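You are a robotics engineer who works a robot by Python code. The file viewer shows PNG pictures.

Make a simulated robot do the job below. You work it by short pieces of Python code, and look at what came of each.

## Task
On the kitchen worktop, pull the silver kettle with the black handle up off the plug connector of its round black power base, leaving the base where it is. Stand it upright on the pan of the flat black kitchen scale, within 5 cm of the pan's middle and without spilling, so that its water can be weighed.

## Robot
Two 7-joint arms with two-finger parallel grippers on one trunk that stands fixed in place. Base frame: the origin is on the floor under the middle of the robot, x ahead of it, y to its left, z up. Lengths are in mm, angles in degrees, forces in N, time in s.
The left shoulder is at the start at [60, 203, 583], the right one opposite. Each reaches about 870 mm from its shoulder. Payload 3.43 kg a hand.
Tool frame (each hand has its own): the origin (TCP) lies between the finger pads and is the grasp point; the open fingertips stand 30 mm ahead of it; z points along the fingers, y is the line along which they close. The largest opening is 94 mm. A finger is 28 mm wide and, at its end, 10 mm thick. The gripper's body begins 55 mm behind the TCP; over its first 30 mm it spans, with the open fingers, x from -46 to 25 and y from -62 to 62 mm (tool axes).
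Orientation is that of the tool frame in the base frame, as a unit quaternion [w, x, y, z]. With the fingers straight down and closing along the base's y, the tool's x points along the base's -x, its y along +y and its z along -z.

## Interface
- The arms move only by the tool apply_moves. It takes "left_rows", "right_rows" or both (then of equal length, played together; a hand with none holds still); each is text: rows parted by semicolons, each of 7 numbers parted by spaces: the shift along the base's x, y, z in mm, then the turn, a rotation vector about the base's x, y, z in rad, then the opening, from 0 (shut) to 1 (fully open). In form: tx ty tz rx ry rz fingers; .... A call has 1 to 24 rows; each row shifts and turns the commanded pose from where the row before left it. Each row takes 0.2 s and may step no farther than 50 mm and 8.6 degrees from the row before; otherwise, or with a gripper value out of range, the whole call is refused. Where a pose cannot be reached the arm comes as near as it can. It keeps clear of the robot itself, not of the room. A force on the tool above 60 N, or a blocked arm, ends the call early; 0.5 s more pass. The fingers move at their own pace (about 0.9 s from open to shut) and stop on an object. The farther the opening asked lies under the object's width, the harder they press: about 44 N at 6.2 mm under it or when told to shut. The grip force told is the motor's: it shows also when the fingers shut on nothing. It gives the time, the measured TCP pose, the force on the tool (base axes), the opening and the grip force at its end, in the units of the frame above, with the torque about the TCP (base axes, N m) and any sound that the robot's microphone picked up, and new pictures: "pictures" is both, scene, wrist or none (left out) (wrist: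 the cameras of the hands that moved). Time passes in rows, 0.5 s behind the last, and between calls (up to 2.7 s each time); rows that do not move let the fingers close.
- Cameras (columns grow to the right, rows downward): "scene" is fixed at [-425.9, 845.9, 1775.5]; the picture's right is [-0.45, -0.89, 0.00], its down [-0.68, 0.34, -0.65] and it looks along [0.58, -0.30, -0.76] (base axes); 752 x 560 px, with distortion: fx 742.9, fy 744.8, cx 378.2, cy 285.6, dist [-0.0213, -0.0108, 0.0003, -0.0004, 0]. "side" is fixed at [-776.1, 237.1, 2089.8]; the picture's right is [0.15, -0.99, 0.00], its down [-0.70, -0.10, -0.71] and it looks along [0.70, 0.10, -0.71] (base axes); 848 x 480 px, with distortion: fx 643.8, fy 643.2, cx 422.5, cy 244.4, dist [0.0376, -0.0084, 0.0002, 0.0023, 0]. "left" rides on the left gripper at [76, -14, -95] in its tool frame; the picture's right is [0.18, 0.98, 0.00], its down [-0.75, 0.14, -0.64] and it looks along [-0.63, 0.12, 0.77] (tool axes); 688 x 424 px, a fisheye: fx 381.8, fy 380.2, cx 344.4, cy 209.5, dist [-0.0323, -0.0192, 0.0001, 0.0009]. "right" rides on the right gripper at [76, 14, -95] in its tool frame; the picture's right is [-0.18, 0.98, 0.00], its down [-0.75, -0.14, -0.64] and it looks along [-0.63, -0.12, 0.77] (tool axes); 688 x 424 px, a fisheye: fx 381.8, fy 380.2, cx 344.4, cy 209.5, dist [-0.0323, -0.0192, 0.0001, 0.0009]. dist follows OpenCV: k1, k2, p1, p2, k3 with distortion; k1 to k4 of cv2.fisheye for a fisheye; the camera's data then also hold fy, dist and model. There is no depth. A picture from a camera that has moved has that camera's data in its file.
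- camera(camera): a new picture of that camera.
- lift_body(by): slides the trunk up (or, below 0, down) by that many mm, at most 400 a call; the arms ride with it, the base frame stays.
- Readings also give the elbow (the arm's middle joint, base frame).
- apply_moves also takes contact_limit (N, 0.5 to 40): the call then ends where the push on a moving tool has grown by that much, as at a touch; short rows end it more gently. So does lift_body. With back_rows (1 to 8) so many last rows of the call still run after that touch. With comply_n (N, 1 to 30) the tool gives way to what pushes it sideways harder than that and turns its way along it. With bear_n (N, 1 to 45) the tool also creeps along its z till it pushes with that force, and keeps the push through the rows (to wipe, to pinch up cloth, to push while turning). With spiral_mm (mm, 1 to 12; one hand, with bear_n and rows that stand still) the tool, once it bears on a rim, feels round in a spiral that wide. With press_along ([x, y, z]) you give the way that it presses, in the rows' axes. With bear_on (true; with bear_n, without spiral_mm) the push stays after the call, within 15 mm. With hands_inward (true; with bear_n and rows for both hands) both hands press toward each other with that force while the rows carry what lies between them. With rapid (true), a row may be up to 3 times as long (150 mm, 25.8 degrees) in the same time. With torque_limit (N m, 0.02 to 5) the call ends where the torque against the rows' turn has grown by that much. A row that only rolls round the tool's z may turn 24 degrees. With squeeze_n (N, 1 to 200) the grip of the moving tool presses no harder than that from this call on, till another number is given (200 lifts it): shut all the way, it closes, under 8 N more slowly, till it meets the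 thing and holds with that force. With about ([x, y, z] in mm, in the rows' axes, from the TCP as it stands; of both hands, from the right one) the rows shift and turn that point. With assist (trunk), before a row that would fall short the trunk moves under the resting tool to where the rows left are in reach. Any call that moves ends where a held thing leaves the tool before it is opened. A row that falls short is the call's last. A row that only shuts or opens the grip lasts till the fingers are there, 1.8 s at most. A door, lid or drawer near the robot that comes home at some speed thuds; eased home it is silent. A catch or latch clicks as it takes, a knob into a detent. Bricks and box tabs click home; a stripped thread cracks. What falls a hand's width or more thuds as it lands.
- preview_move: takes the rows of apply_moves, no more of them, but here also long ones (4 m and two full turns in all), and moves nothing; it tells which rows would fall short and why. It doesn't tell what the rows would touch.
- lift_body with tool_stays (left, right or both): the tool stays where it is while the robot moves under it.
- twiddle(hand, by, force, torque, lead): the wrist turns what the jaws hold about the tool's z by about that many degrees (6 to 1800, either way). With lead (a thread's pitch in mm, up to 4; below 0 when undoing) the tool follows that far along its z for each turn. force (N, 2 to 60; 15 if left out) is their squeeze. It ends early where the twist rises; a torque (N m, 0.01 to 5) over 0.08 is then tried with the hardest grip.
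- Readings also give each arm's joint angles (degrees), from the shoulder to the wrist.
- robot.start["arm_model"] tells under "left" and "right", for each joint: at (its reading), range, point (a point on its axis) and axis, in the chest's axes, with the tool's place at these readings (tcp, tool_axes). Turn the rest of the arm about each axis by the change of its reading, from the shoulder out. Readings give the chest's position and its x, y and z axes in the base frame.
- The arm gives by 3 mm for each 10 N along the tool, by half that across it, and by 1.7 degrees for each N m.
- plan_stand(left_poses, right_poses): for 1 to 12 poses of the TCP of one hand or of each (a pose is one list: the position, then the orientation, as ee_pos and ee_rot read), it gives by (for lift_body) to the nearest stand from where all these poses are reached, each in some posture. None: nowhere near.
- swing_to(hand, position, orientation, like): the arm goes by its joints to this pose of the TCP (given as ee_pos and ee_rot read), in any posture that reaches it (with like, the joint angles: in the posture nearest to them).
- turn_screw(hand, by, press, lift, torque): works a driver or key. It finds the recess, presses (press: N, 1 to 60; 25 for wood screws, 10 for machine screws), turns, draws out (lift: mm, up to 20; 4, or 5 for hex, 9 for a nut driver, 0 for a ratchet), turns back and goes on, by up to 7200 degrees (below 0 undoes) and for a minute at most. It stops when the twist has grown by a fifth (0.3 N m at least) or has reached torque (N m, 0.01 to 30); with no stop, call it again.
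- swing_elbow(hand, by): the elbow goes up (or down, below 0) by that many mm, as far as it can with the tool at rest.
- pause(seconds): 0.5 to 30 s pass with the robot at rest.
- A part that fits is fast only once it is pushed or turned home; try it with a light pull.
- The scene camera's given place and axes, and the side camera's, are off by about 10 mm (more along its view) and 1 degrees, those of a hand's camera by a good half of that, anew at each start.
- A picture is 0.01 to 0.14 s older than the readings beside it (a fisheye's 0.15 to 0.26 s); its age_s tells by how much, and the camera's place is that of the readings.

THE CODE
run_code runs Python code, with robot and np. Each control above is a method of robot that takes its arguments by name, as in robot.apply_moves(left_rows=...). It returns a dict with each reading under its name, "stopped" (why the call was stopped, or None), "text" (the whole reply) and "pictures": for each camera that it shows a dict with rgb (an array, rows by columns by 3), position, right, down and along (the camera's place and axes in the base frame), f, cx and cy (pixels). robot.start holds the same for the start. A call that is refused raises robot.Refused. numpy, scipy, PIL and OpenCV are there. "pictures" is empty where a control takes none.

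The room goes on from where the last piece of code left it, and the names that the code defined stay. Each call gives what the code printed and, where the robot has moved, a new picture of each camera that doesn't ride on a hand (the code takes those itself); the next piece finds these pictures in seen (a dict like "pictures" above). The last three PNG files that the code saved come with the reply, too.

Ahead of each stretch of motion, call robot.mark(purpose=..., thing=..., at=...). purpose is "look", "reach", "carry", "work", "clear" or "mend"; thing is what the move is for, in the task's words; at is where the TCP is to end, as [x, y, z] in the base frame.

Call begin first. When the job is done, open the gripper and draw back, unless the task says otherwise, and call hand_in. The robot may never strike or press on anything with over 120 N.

Request:
begin()

```text
The code runs in /workdir/runs/start0.
clock: 0.0
left_ee_pos: [424.7, 203.0, 856.5]
left_ee_rot: [0.0, 0.0, 1.0, 0.001]
left_wrist_force: [-0.7, 0.3, 0.1]
left_torque: [0.03, -0.01, 0.02]
left_opening: 94.1
left_gripper_force: 0.0
left_joint angles: [-21.8, 11.4, 3.4, 62.6, -20.5, 113.4, 18.2]
left_elbow: [157.0, 279.1, 906.9]
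right_ee_pos: [424.2, -203.6, 857.0]
right_ee_rot: [0.001, 0.0, 1.0, 0.0]
right_wrist_force: [0.5, -1.3, -0.3]
right_torque: [-0.01, 0.02, 0.02]
right_opening: 94.1
right_gripper_force: 0.0
right_joint angles: [-46.5, 12.7, -29.8, 62.4, -13.9, 111.8, 12.4]
right_elbow: [146.3, -253.2, 913.8]
trunk travel left (down, up): [-138.0, 112.0]
chest position: [2.4, -0.7, 582.7]
chest axes: [[1.0, 0.0, -0.0019], [0.0, 1.0, -0.0001], [0.0019, 0.0001, 1.0]]
at 0 s; pictures: scene, side
```

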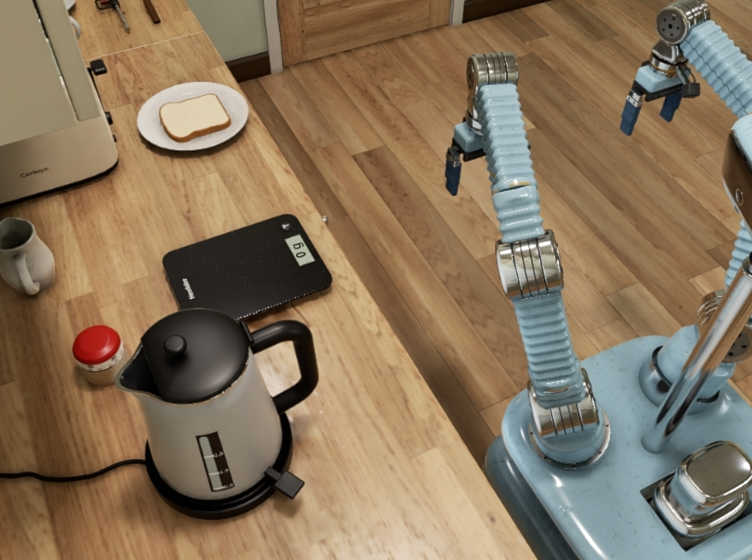

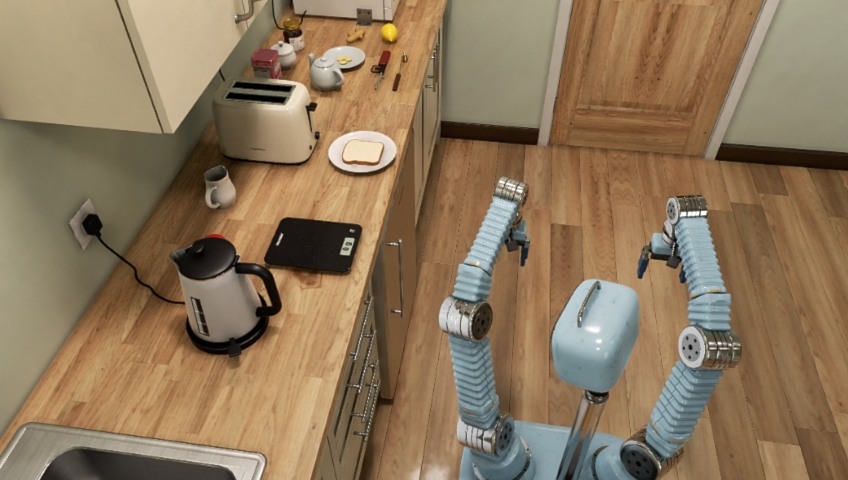

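```python
import cv2, json
from PIL import Image
S=robot.start
print(S.keys())
for k,v in S['pictures'].items():
    print(k,{a:b for a,b in v.items() if a!='rgb'})
print(S['arm_model'])
P=S['pictures']
def crop(p,box,s,name):
    im=Image.fromarray(np.asarray(p['rgb']).astype(np.uint8)).crop(box)
    im=im.resize((im.width*s,im.height*s),Image.BICUBIC); im.save(name)
crop(P['scene'],(90,190,370,540),3,'a.png')
crop(P['side'],(150,200,380,380),5,'b.png')
```

```text
dict_keys(['stopped', 'text', 'clock', 'left_ee_pos', 'left_ee_rot', 'left_wrist_force', 'left_torque', 'left_opening', 'left_gripper_force', 'left_joint angles', 'left_elbow', 'right_ee_pos', 'right_ee_rot', 'right_wrist_force', 'right_torque', 'right_opening', 'right_gripper_force', 'right_joint angles', 'right_elbow', 'trunk travel left (down, up)', 'chest position', 'chest axes', 'pictures', 'arm_model'])
scene {'position': array([-425.9,  845.9, 1775.5]), 'right': array([-0.4548, -0.8906,  0.    ]), 'down': array([-0.675 ,  0.3447, -0.6523]), 'along': array([ 0.581 , -0.2967, -0.7579]), 'f': 742.9, 'cx': 378.2, 'cy': 285.6, 'fy': 744.8, 'dist': array([-0.0213, -0.0108,  0.0003, -0.0004,  0.    ]), 'model': 'radial', 'age_s': 0.101}
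right {'position': array([ 349.6, -188.8,  951.4]), 'right': array([ 1.839e-01,  9.829e-01, -7.000e-04]), 'down': array([ 0.7534, -0.1405,  0.6424]), 'along': array([ 0.6313, -0.1187, -0.7664]), 'f': 381.8, 'cx': 344.4, 'cy': 209.5, 'fy': 380.2, 'dist': array([-0.0323, -0.0192,  0.0001,  0.0009]), 'model': 'fisheye', 'age_s': 0.197}
left {'position': array([348. , 187.9, 951.8]), 'right': array([-0.1851,  0.9827,  0.    ]), 'down': array([0.7541, 0.142 , 0.6413]), 'along': array([ 0.6302,  0.1187, -0.7673]), 'f': 381.8, 'cx': 344.4, 'cy': 209.5, 'fy': 380.2, 'dist': array([-0.0323, -0.0192,  0.0001,  0.0009]), 'model': 'fisheye', 'age_s': 0.191}
side {'position': array([-776.1,  237.1, 2089.8]), 'right': array([ 0.146 , -0.9893,  0.    ]), 'down': array([-0.7012, -0.1035, -0.7054]), 'along': array([ 0.6979,  0.103 , -0.7088]), 'f': 643.8, 'cx': 422.5, 'cy': 244.4, 'fy': 643.2, 'dist': array([ 0.0376, -0.0084,  0.0002,  0.0023,  0.    ]), 'model': 'radial', 'age_s': 0.063}
{'left': {'at': [-21.84, 11.45, 3.42, 62.63, -20.52, 113.36, 18.25], 'range': [[-129.0, 129.0], [-84.0, 118.0], [-147.0, 147.0], [2.0, 147.0], [-164.0, 164.0], [-115.0, 115.0], [-172.0, 172.0]], 'point': [[59.2, 147.3, -150.9], [58.9, 202.8, 1.2], [77.6, 230.2, 98.6], [153.8, 277.4, 324.5], [233.1, 264.7, 396.3], [420.7, 202.7, 482.3], [420.9, 202.7, 412.3]], 'axis': [[-0.0018, 0.3428, 0.9394], [0.3727, 0.872, -0.3175], [-0.1824, -0.2666, -0.9464], [0.4263, 0.8459, -0.3205], [-0.8707, 0.2876, -0.3991], [0.3132, 0.9497, 0.001], [-0.003, 0.0, 1.0]], 'slides': [False, False, False, False, False, False, False], 'tcp': [421.3, 202.7, 277.3], 'tool_axes': [[-1.0, 0.0001, -0.003], [0.0001, 1.0, 0.0], [0.003, 0.0, -1.0]]}, 'right': {'at': [-46.51, 12.7, -29.78, 62.42, -13.94, 111.84, 12.39], 'range': [[-129.0,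 129.0], [-84.0, 118.0], [-147.0, 147.0], [2.0, 147.0], [-164.0, 164.0], [-115.0, 115.0], [-172.0, 172.0]], 'point': [[59.2, -147.3, -150.9], [58.9, -202.9, 1.2], [74.3, -221.9, 101.2], [144.6, -254.5, 331.5], [225.3, -245.7, 402.4], [420.3, -202.8, 483.2], [420.5, -202.8, 413.2]], 'axis': [[0.0018, 0.343, -0.9394], [-0.726, 0.6464, 0.2346], [0.1494, -0.1847, 0.9714], [-0.2967, 0.9287, 0.2223], [0.9052, 0.1994, 0.3754], [-0.2147, 0.9767, -0.001], [0.0038, -0.0002, -1.0]], 'slides': [False, False, False, False, False, False, False], 'tcp': [421.0, -202.8, 278.2], 'tool_axes': [[-1.0, -0.0002, -0.0038], [-0.0002, 1.0, -0.0002], [0.0038, -0.0002, -1.0]]}}
at 0 s; pictures: a.png, b.png
```

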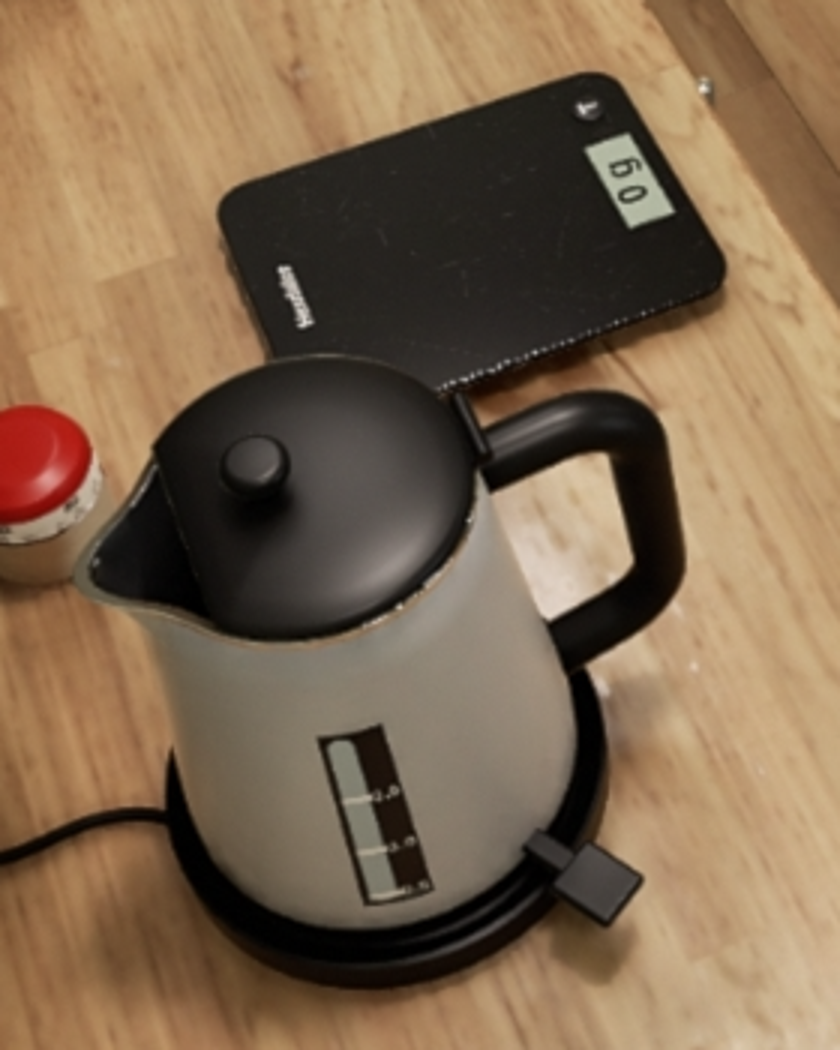

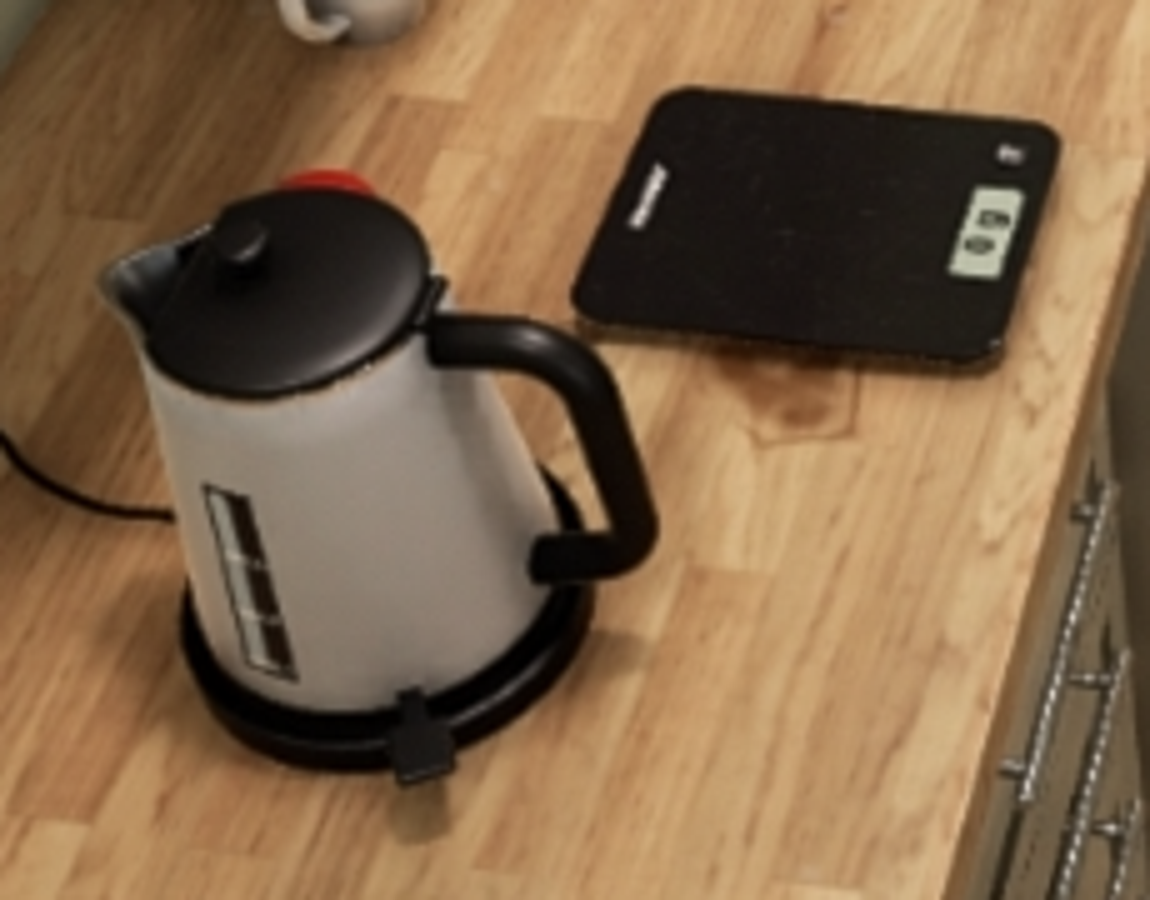

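```python
def K(p): return np.array([[p['f'],0,p['cx']],[0,p['fy'],p['cy']],[0,0,1.]])
def Rm(p): return np.array([p['right'],p['down'],p['along']],float)
def ray(p,uv):
    a=np.array([[uv]],float)
    if p['model']=='fisheye': n=cv2.fisheye.undistortPoints(a,K(p),np.array(p['dist'],float))[0,0]
    else: n=cv2.undistortPoints(a,K(p),np.array(p['dist'],float))[0,0]
    d=Rm(p).T@np.array([n[0],n[1],1]); return np.array(p['position'],float),d/np.linalg.norm(d)
def proj(p,X):
    X=np.atleast_2d(np.array(X,float)); c=(X-p['position'])@Rm(p).T
    if p['model']=='fisheye': return cv2.fisheye.projectPoints(c[None],np.zeros(3),np.zeros(3),K(p),np.array(p['dist'],float))[0][0]
    return cv2.projectPoints(c,np.zeros(3),np.zeros(3),K(p),np.array(p['dist'],float))[0][:,0]
def tri(*rs):
    A=np.zeros((3,3));b=np.zeros(3)
    for o,d in rs:
        M=np.eye(3)-np.outer(d,d);A+=M;b+=M@o
    X=np.linalg.solve(A,b)
    return X,[np.linalg.norm(np.cross(X-o,d)) for o,d in rs]
def onz(p,uv,z):
    o,d=ray(p,uv); return o+d*(z-o[2])/d[2]
def A_(u,v): return (90+(u+.5)/3-.5,190+(v+.5)/3-.5)
def B_(u,v): return (150+(u+.5)/5-.5,200+(v+.5)/5-.5)
np.set_printoptions(precision=1,suppress=True)
pts={'knob':((255,461),(241,238)),'spout':((76,578),(100,280)),'switch':((598,882),(422,752)),'T':((588,107),(1011,153)),
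'd1':((585,148),(974,185)),'d2':((629,133),(1022,189)),'d3':((675,211),(1001,279)),'d4':((630,228),(950,274)),'logo':((295,297),(648,197)),
'hinge_a':((456,394),(440,280)),'hinge_b':((487,458),(420,325)),'g1':((318,737),(204,484)),'g2':((383,725),(250,495)),'g3':((435,892),(298,680)),'g4':((365,906),(250,668)),
'htop':((635,430),(572,365)),'hbot':((657,575),(630,545))}
for k,(a,b) in pts.items():
    X,e=tri(ray(P['scene'],A_(*a)),ray(P['side'],B_(*b)));print(k,X,np.array(e))
for n in ['scene','side']:
    print(n,proj(P[n],[S['left_ee_pos'],S['right_ee_pos']]))
crop(P['scene'],(420,20,720,220),4,'a.png')
crop(P['side'],(480,160,740,300),5,'b.png')
Image.fromarray(P['left']['rgb']).save('c.png')
```

```text
knob [  74.8  826.5 1152.5] [2.2 2.2]
spout [  77.3  896.6 1119. ] [5.4 5.4]
switch [-20.9 759.2 942.4] [2.5 2.5]
T [389.2 593.4 938.3] [4.9 4.9]
d1 [361.9 606.5 939. ] [4.4 4.4]
d2 [362.3 581.6 938.7] [4. 4.]
d3 [306.8 580.2 930.5] [4.7 4.7]
d4 [305.2 605.9 932. ] [4.7 4.7]
logo [337.2 772.2 932. ] [5.5 5.5]
hinge_a [  87.4  751.2 1128.9] [4.1 4.1]
hinge_b [  59.6  750.6 1127.1] [1.4 1.4]
g1 [  15.4  840.1 1065.5] [2.9 2.9]
g2 [   9.3  817.5 1067.8] [1.8 1.8]
g3 [ -2.  819.4 956.4] [2. 2.]
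g4 [  7.3 846.2 949.5] [3.1 3.1]
htop [  65.2  692.6 1104.3] [0.2 0.2]
hbot [ 72.6 688.5 985.3] [4.6 4.6]
scene [[478.  179.9]
 [648.  119.5]]
side [[501.4 256.3]
 [660.5 273. ]]
at 0 s; pictures: a.png, b.png, c.png
```

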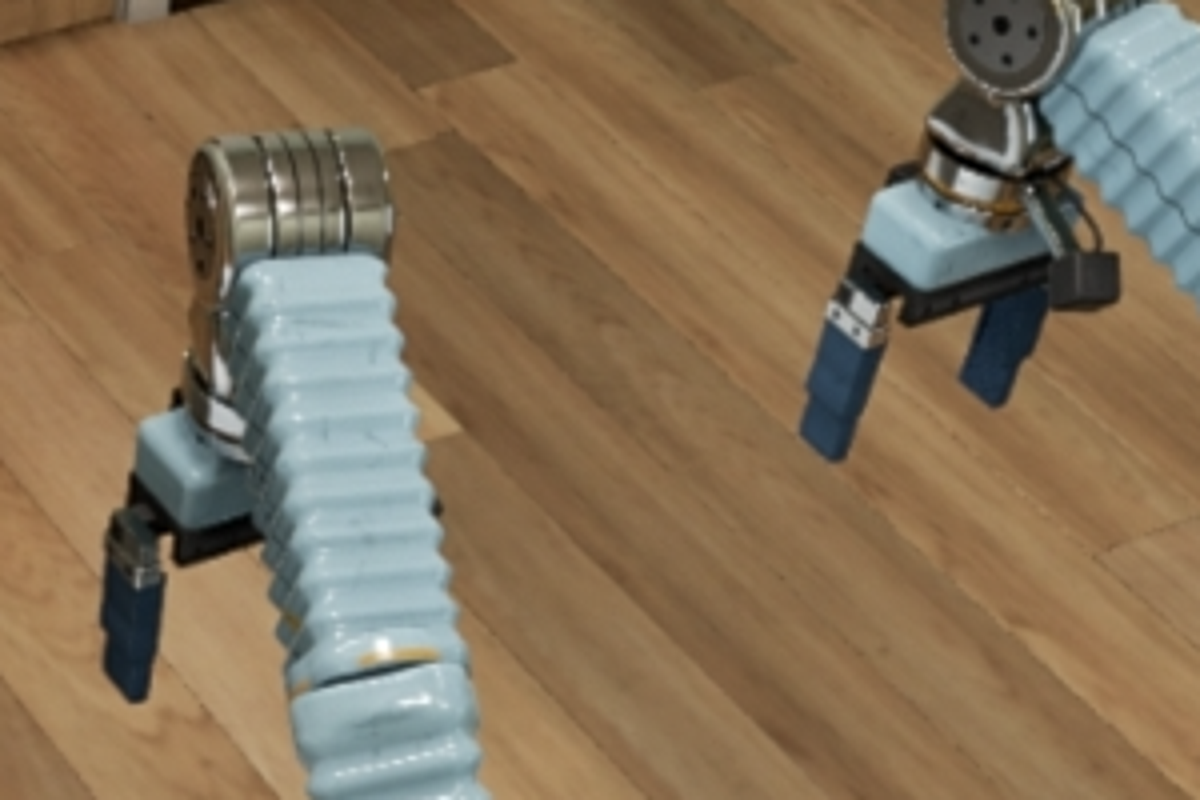

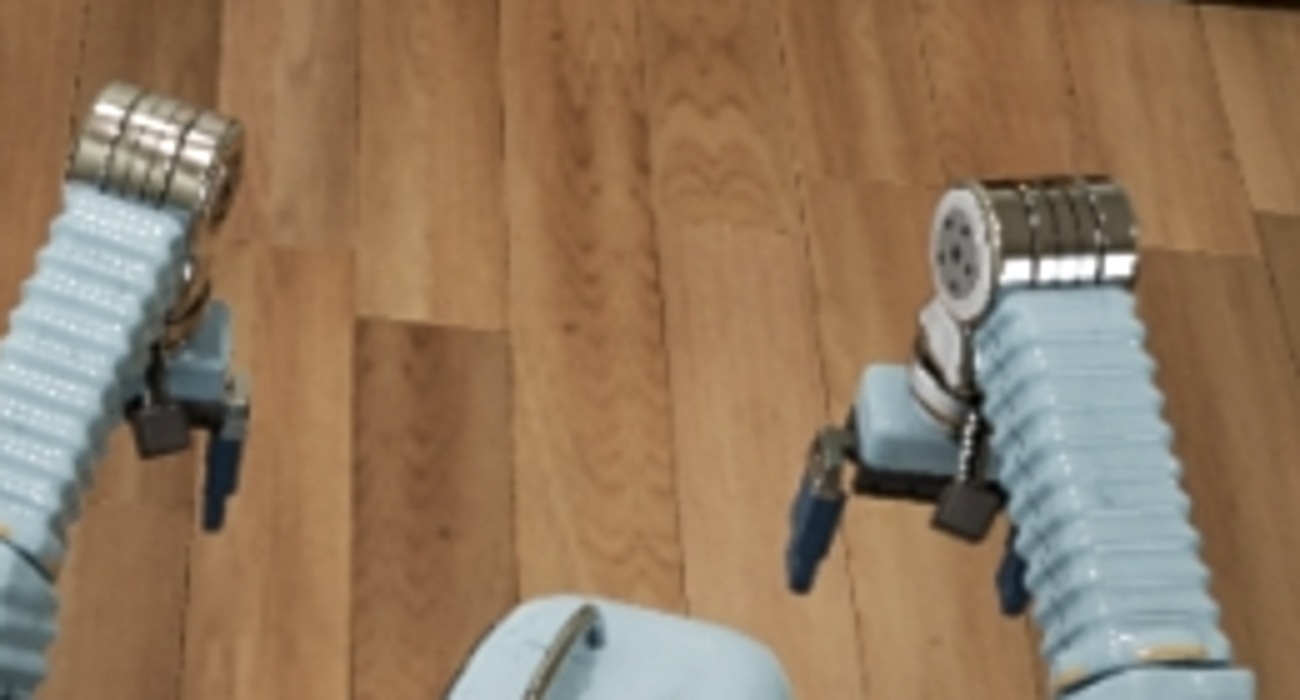

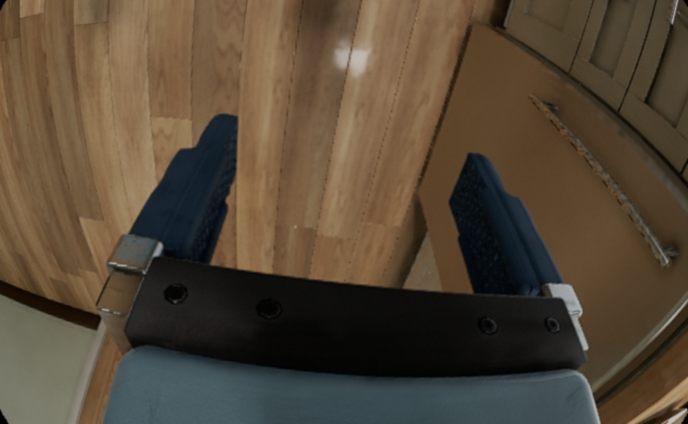

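```python
from scipy.spatial.transform import Rotation as Rot, Slerp
from scipy.optimize import least_squares
def A2(u,v): return (420+(u+.5)/4-.5,20+(v+.5)/4-.5)
def B2(u,v): return (480+(u+.5)/5-.5,160+(v+.5)/5-.5)
known={'scene':[((424.7,255,826.5),A2(128,688)),((424.2,-151.6,827),A2(824,448)),((424.2,-255.6,827),A2(984,392))],
'side':[((424.7,151,826.5),B2(213,522)),((424.2,-151.6,827),B2(799,583)),((424.2,-255.6,827),B2(1012,606))]}
for n in known:
    for X,uv in known[n]: print(n,proj(P[n],X)[0],np.array(uv))
def adj(p,v):
    q=dict(p);R=Rot.from_rotvec(np.radians(v[:3])).as_matrix()
    for k in ['right','down','along']: q[k]=R@p[k]
    q['position']=p['position']+v[3:6];return q
pairs=[(A_(*a),B_(*b)) for k,(a,b) in pts.items() if k not in('htop','hbot')]
def res(v):
    a=adj(P['scene'],v[:6]);b=adj(P['side'],v[6:]);r=[]
    for c,n in((a,'scene'),(b,'side')):
        for X,uv in known[n]: r+=list((proj(c,X)[0]-uv)/1.0)
    for u,w in pairs:
        o1,d1=ray(a,u);o2,d2=ray(b,w);n=np.cross(d1,d2);r.append((o2-o1)@n/np.linalg.norm(n)/2.5)
    r+=list(v/np.array([.6,.6,.6,7,7,7]*2));return r
s=least_squares(res,np.zeros(12));print(s.x,s.cost)
C={'scene':adj(P['scene'],s.x[:6]),'side':adj(P['side'],s.x[6:])}
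for k,(a,b) in pts.items():
    X,e=tri(ray(C['scene'],A_(*a)),ray(C['side'],B_(*b)));print(k,X,np.array(e))
for z in (900,):
    print('edge',[onz(C['scene'],uv,z) for uv in [(250,110),(400,345),(520,555)]],[onz(C['side'],uv,z) for uv in [(372,270),(340,375),(412,120)]])
print('timer',onz(C['scene'],(97,343),960))
Rg=np.array([[0,0,1],[1,0,0],[0,1,0]],float).T
def q2R(q): return Rot.from_quat([q[1],q[2],q[3],q[0]])
def R2q(R): q=R.as_quat(); return [q[3],q[0],q[1],q[2]]
qg=R2q(Rot.from_matrix(Rg));print(qg)
print(robot.plan_stand(left_poses=[[70,600,1110]+qg,[70,712,1110]+qg,[70,712,1170]+qg,[333,595,1170]+qg,[333,595,1110]+qg,[333,490,1110]+qg])['text'])
```

```text
scene [452.7 200.5] [451.6 191.6]
scene [624.3 138.6] [625.6 131.6]
scene [663.5 124.5] [665.6 117.6]
side [519.9 266.1] [522.2 264. ]
side [636.8 278.6] [639.4 276.2]
side [678.3 283. ] [682.  280.8]
[-0.   0.7  0.4  0.9 -3.9 -4.6  0.2  0.1  0.1 -1.3  0.5 -1.7] 5.478220541988578
knob [  59.2  825.8 1157.7] [1. 1.]
spout [  59.9  894.3 1126.3] [2. 2.]
switch [-36.8 759.  952.5] [0.1 0.1]
T [375.  597.8 937.2] [0. 0.]
d1 [347.2 610.6 938.7] [0.3 0.3]
d2 [348.1 585.9 938.1] [0.7 0.7]
d3 [292.3 584.3 931.1] [0.3 0.3]
d4 [290.3 609.7 932.9] [0.3 0.3]
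logo [319.5 774.1 934.8] [0.4 0.4]
hinge_a [  73.1  752.1 1132.5] [0.9 0.9]
hinge_b [  45.3  751.3 1131.6] [1.5 1.5]
g1 [  -1.   838.4 1074.1] [0.2 0.2]
g2 [  -6.6  816.4 1076.1] [0.8 0.8]
g3 [-19.2 817.9 967.6] [0.7 0.7]
g4 [-10.5 844.1 961.2] [0.3 0.3]
htop [  51.6  694.3 1108.1] [2.6 2.6]
hbot [ 57.7 690.2 991.1] [1.6 1.6]
edge [array([728. , 531.9, 900. ]), array([114.5, 530.3, 900. ]), array([-216.7,  544.2,  900. ])] [array([279.2, 527.2, 900. ]), array([-32.5, 533.3, 900. ]), array([938.4, 532.2, 900. ])]
timer [260.3 914.  960. ]
[np.float64(-0.5), np.float64(0.5), np.float64(0.5), np.float64(0.5)]
by: 100.0
at 0 s; pictures: scene, side
```

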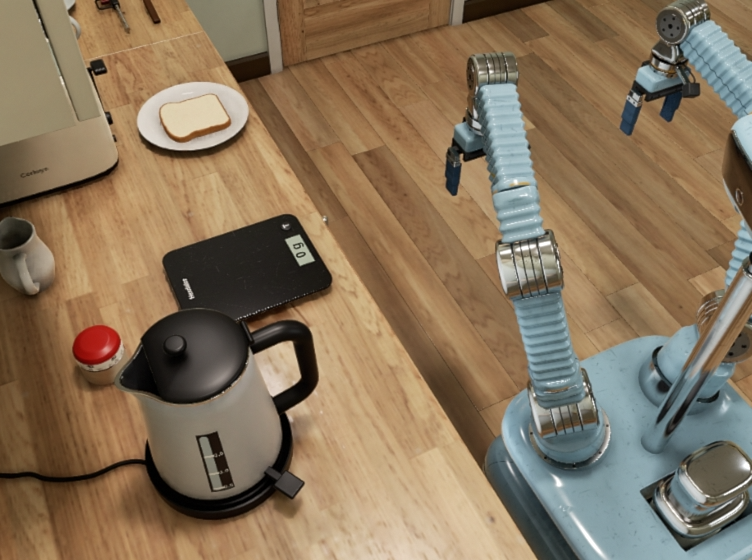

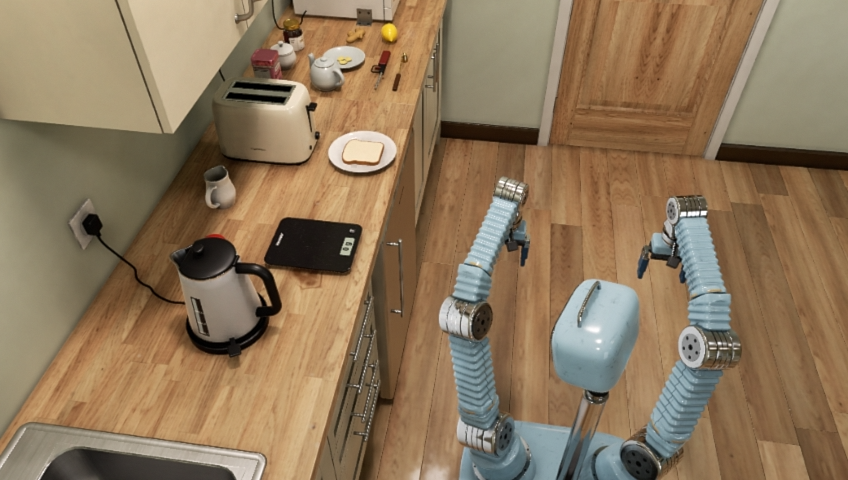

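```python
AM=S['arm_model']['left']
def fk(q):
    R=np.eye(3);t=np.zeros(3);ps=[]
    for i in range(7):
        p=np.array(AM['point'][i]);a=np.array(AM['axis'][i]);a=a/np.linalg.norm(a)
        ps.append(R@p+t)
        Ri=Rot.from_rotvec(a*np.radians(q[i]-AM['at'][i])).as_matrix()
        t=R@(p-Ri@p)+t;R=R@Ri
    return R@np.array(AM['tcp'])+t,R@np.array(AM['tool_axes']).T,ps
lo,hi=np.array(AM['range']).T
def ik(pos,R,q0,chest):
    def r(q):
        p,Rr,_=fk(q);return np.r_[p+chest-pos,300*Rot.from_matrix(Rr@R.as_matrix().T).as_rotvec(),0.03*(q-q0)]
    s=least_squares(r,np.clip(q0,lo+.1,hi-.1),bounds=(lo,hi));return s.x,np.linalg.norm(s.fun[:6])
ch=np.array(S['chest position'])+[0,0,100]
R0=q2R(S['left_ee_rot']);p0=np.array(S['left_ee_pos'])+[0,0,100]
for name,M in (('cam up',Rg),('cam down',Rg@np.diag([-1,-1,1]))):
    print(name);R1=Rot.from_matrix(M);sl=Slerp([0,1],Rot.concatenate([R0,R1]));q=np.array(AM['at'])
    p1=np.array([56,610,1112.])
    for i,t in enumerate(np.linspace(0,1,21)):
        q,e=ik(p0+(p1-p0)*t,sl(t),q,ch)
        if i%4==0: print(t,q,round(e,1),fk(q)[2][3]+ch)
    for p in [[56,712,1112],[56,712,1170],[320,595,1170],[320,595,1110],[320,490,1110]]:
        q,e=ik(np.array(p),R1,q,ch);print(p,q,round(e,1),fk(q)[2][3]+ch)
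    rv=(R1*R0.inv()).as_rotvec();d=p1-p0
    print(robot.preview_move(left_rows=';'.join([' '.join('%.4f'%x for x in np.r_[d/20,rv/20,1])]*20+['0 102 0 0 0 0 1','0 0 58 0 0 0 1','264 -117 0 0 0 0 1','0 0 -60 0 0 0 1']))['text'])
```

```text
cam up
0.0 [-21.6  11.3   3.3  63.4 -20.5 112.8  18.1] 0.0 [ 155.9  277.4 1007.1]
0.2 [ -77.5   39.4 -115.    68.4   -0.   115.   -50.9] 12.5 [ 137.4  114.6 1008.9]
0.4 [ -80.6   42.7 -128.6   74.   -18.   105.5  -82.5] 0.0 [ 124.2   98.  1006.9]
0.6000000000000001 [ -93.7   43.8 -142.7   87.8  -36.6   83.   -99.2] 0.0 [  68.8   89.5 1010. ]
0.8 [ -99.9   38.7 -147.    91.6  -58.3   68.7 -104.1] 66.5 [  47.4  120.9 1019. ]
1.0 [ -38.4   40.2 -147.    95.6   20.6    3.1 -172. ] 143.9 [228.4 197.6 985.8]
[56, 712, 1112] [ -42.1   24.3 -147.    77.4   10.9   12.4 -172. ] 78.6 [ 157.9  256.3 1010.8]
[56, 712, 1170] [ -44.7   14.4 -147.    51.     6.    33.6 -172. ] 69.0 [ 114.   295.3 1012. ]
[320, 595, 1170] [ -45.9   46.5 -143.1   70.3    9.6   34.8 -158. ] 0.0 [235.6 150.4 977.3]
[320, 595, 1110] [ -47.9   52.7 -142.5   86.    10.7   24.7 -156.7] 0.0 [248.7 117.2 961. ]
[320, 490, 1110] [ -60.8   63.1 -147.    93.6    1.8   31.6 -150.1] 0.0 [220.8  34.2 939.8]
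left hand would fall short: row 2, 3, 4, 5, 6, 7, 8, 9, 10, 11, 14, 15, 16, 17, 18, 19, 20, 21, 22, 23 (row 2: joint 6 at its end (1 is at the shoulder); short by 24.0 mm and 5.0 degrees; another posture of the arm reaches the last pose; with assist the robot looks for a place from which the rows are in reach)
cam down
0.0 [-21.6  11.3   3.3  63.4 -20.5 112.8  18.1] 0.0 [ 155.9  277.4 1007.1]
0.2 [-23.6  -6.7   5.5  79.1 -38.8 109.7  27.9] 0.0 [  55.5  318.9 1008.6]
0.4 [-21.5 -21.5   9.1  89.7 -57.3 108.8  33.4] 0.0 [-27.1 342.7 986.4]
0.6000000000000001 [-17.6 -34.4   9.   97.6 -75.4 103.6  35.8] 0.0 [-97.2 347.6 953.7]
0.8 [-14.6 -44.5   3.5 102.4 -94.4  93.4  40.8] 0.0 [-147.5  343.5  919.5]
1.0 [ -13.9  -50.    -6.7  101.7 -115.8   82.    52.3] 0.0 [-170.5  345.3  895.6]
[56, 712, 1112] [ -21.6  -46.3  -21.4   88.  -120.4   70.    48.9] 0.0 [-142.9  381.1  896.9]
[56, 712, 1170] [ -23.3  -38.7  -19.2   73.1 -116.4   69.6   40.1] 0.0 [-106.8  381.4  926.2]
[320, 595, 1170] [ -24.    -7.8  -20.9   70.3 -111.9   82.7   63.8] 0.0 [  54.4  336.2 1001.8]
[320, 595, 1110] [ -23.   -12.9  -21.7   86.  -114.4   85.    74.7] 0.0 [ 25.6 347.1 995. ]
[320, 490, 1110] [ -27.7  -12.8   -9.8   93.6 -115.4  103.3   75. ] 0.0 [ 27.3 342.6 997.3]
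every row is in reach
at 0 s; pictures: scene, side
```

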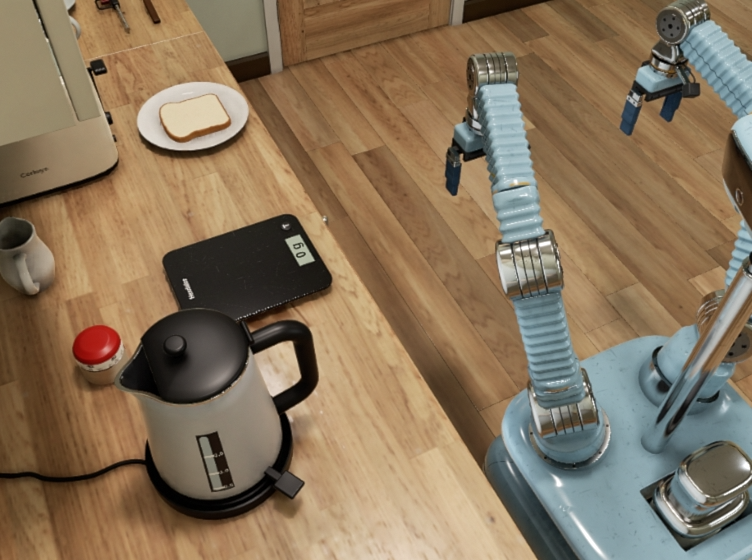

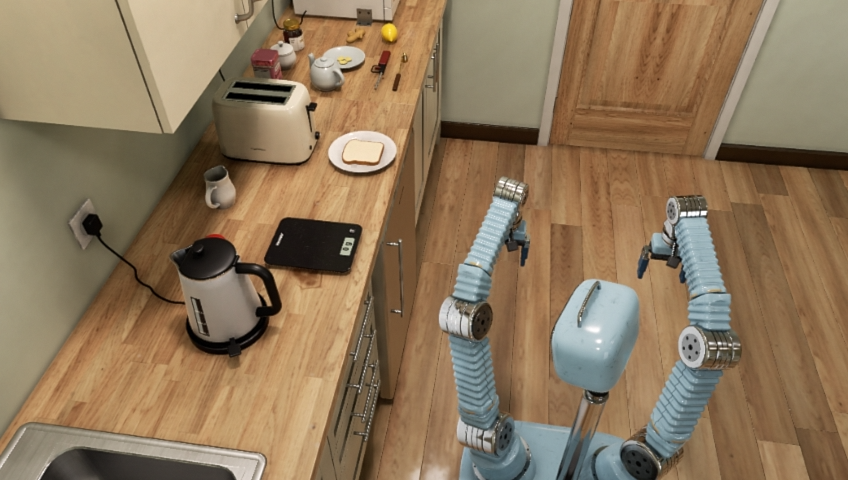

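```python
def rows(L): return ';'.join(' '.join('%.5f'%x for x in r) for r in L)
def ease(n): 
    t=np.linspace(0,1,n+1); return np.diff((1-np.cos(np.pi*t))/2)
def seg(d,rv,n,g0,g1=None):
    g1=g0 if g1 is None else g1
    w=ease(n);c=np.cumsum(w)
    return [np.r_[np.array(d)*a,np.array(rv)*a,np.clip(g0+(g1-g0)*b,0,1)] for a,b in zip(w,c)]
def show(r):
    for k in ['stopped','clock','left_ee_pos','left_ee_rot','left_wrist_force','left_torque','left_opening','left_gripper_force','left_joint angles','left_elbow','chest position']: print(k,r.get(k))
RG=Rot.from_matrix(Rg@np.diag([-1,-1,1]))
robot.mark(purpose='reach',thing="the kettle's black handle",at=[56,612,1105])
r=robot.lift_body(by=100);show(r)
d=np.array([56,612,1105])-np.array(r['left_ee_pos']);rv=(RG*q2R(r['left_ee_rot']).inv()).as_rotvec()
L=seg(d,rv,24,1,0.75)
pv=robot.preview_move(left_rows=rows(L))['text'];print(pv)
if 'every row' in pv:
    r1=robot.apply_moves(left_rows=rows(L),pictures='both');show(r1)
    w1=robot.camera(camera='left')['pictures']['left']
    crop(w1,(0,0,688,424),2,'a.png')
```

```text
stopped None
clock 1.8
left_ee_pos [424.7, 203.6, 955.7]
left_ee_rot [0.0, 0.0, 1.0, 0.001]
left_wrist_force [0.1, -1.0, -0.1]
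left_torque [0.03, 0.0, 0.0]
left_opening 94.1
left_gripper_force 0.0
left_joint angles [-21.5, 11.5, 3.8, 62.6, -20.6, 113.4, 18.3]
left_elbow [154.3, 276.0, 1004.3]
chest position [1.8, -0.5, 682.4]
every row is in reach
stopped None
clock 7.7
left_ee_pos [54.4, 610.8, 1107.7]
left_ee_rot [0.501, -0.5, 0.5, 0.499]
left_wrist_force [-0.1, 0.4, -0.3]
left_torque [0.0, 0.0, -0.02]
left_opening 70.1
left_gripper_force 0.1
left_joint angles [-3.9, -49.6, -7.0, 102.3, -110.4, 74.4, 56.0]
left_elbow [-179.0, 309.2, 910.4]
chest position [0.1, -0.0, 681.5]
at 8 s; pictures: scene, side, a.png
```

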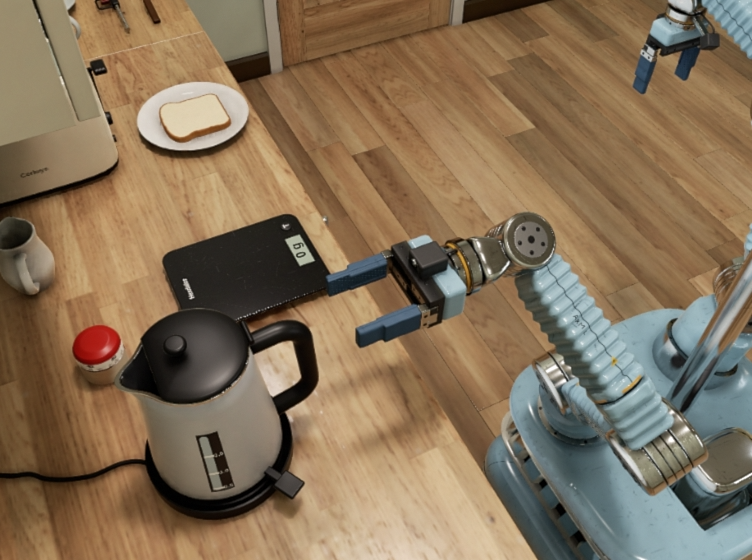

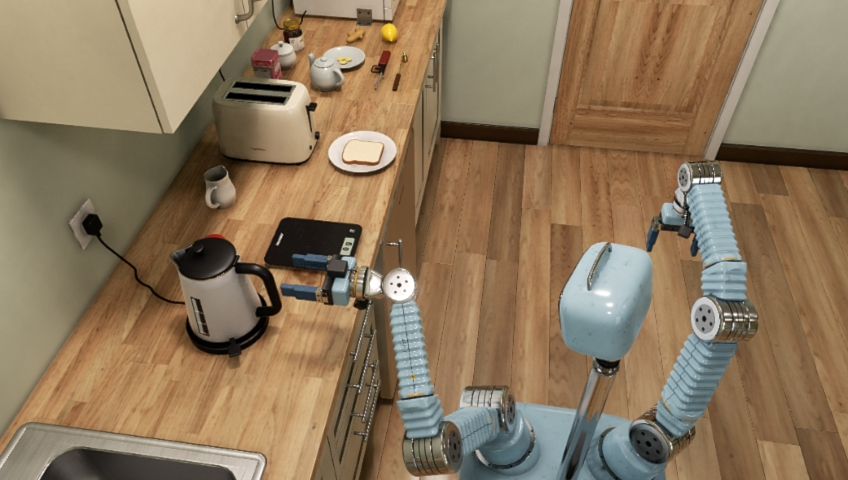

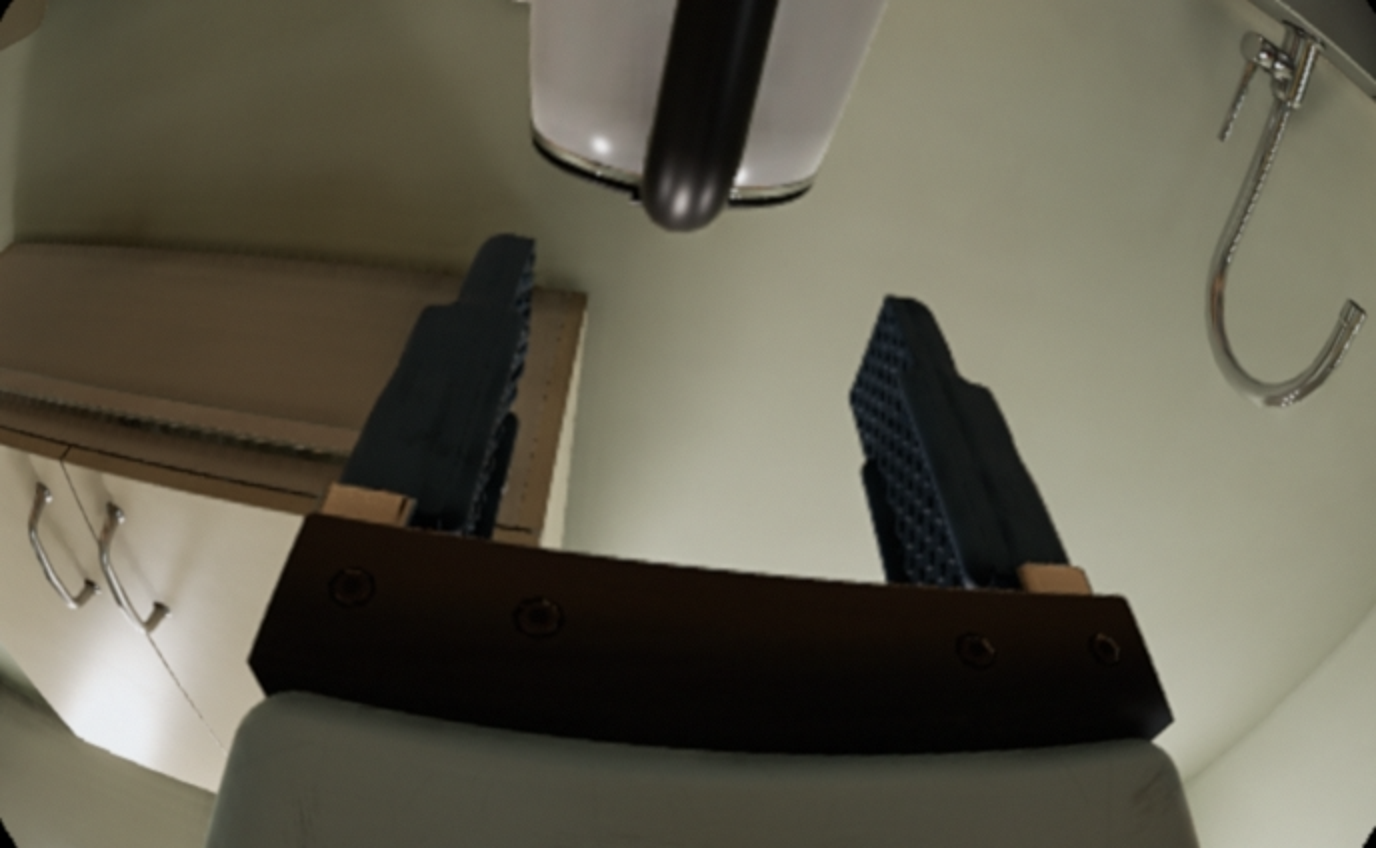

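```python
def avg(n,k=5):
    ps=[robot.camera(camera=n) for _ in range(k)]
    p=dict(ps[-1]['pictures'][n]);p['rgb']=np.mean([x['pictures'][n]['rgb'] for x in ps],0).astype(np.uint8);return p,ps[-1]
V1={}
for n in ['scene','side','left']: V1[n],rr=avg(n,3)
print(rr['text']);print({a:b for a,b in V1['left'].items() if a!='rgb'})
def gam(p,g=0.65):
    q=dict(p);q['rgb']=(255*(p['rgb']/255.)**g).astype(np.uint8);return q
crop(gam(V1['scene']),(220,230,460,430),5,'a.png')
crop(gam(V1['side']),(215,240,365,330),8,'b.png')
crop(gam(V1['left'],.5),(150,0,570,310),3,'c.png')
```

```text
taken
{'position': array([  67.8,  515.3, 1031.6]), 'right': array([-1. ,  0. , -0.2]), 'down': array([-0.1, -0.6,  0.8]), 'along': array([-0.1,  0.8,  0.6]), 'f': 381.8, 'cx': 344.4, 'cy': 209.5, 'fy': 380.2, 'dist': array([-0., -0.,  0.,  0.]), 'model': 'fisheye', 'age_s': 0.187}
at 8 s; pictures: a.png, b.png, c.png
```

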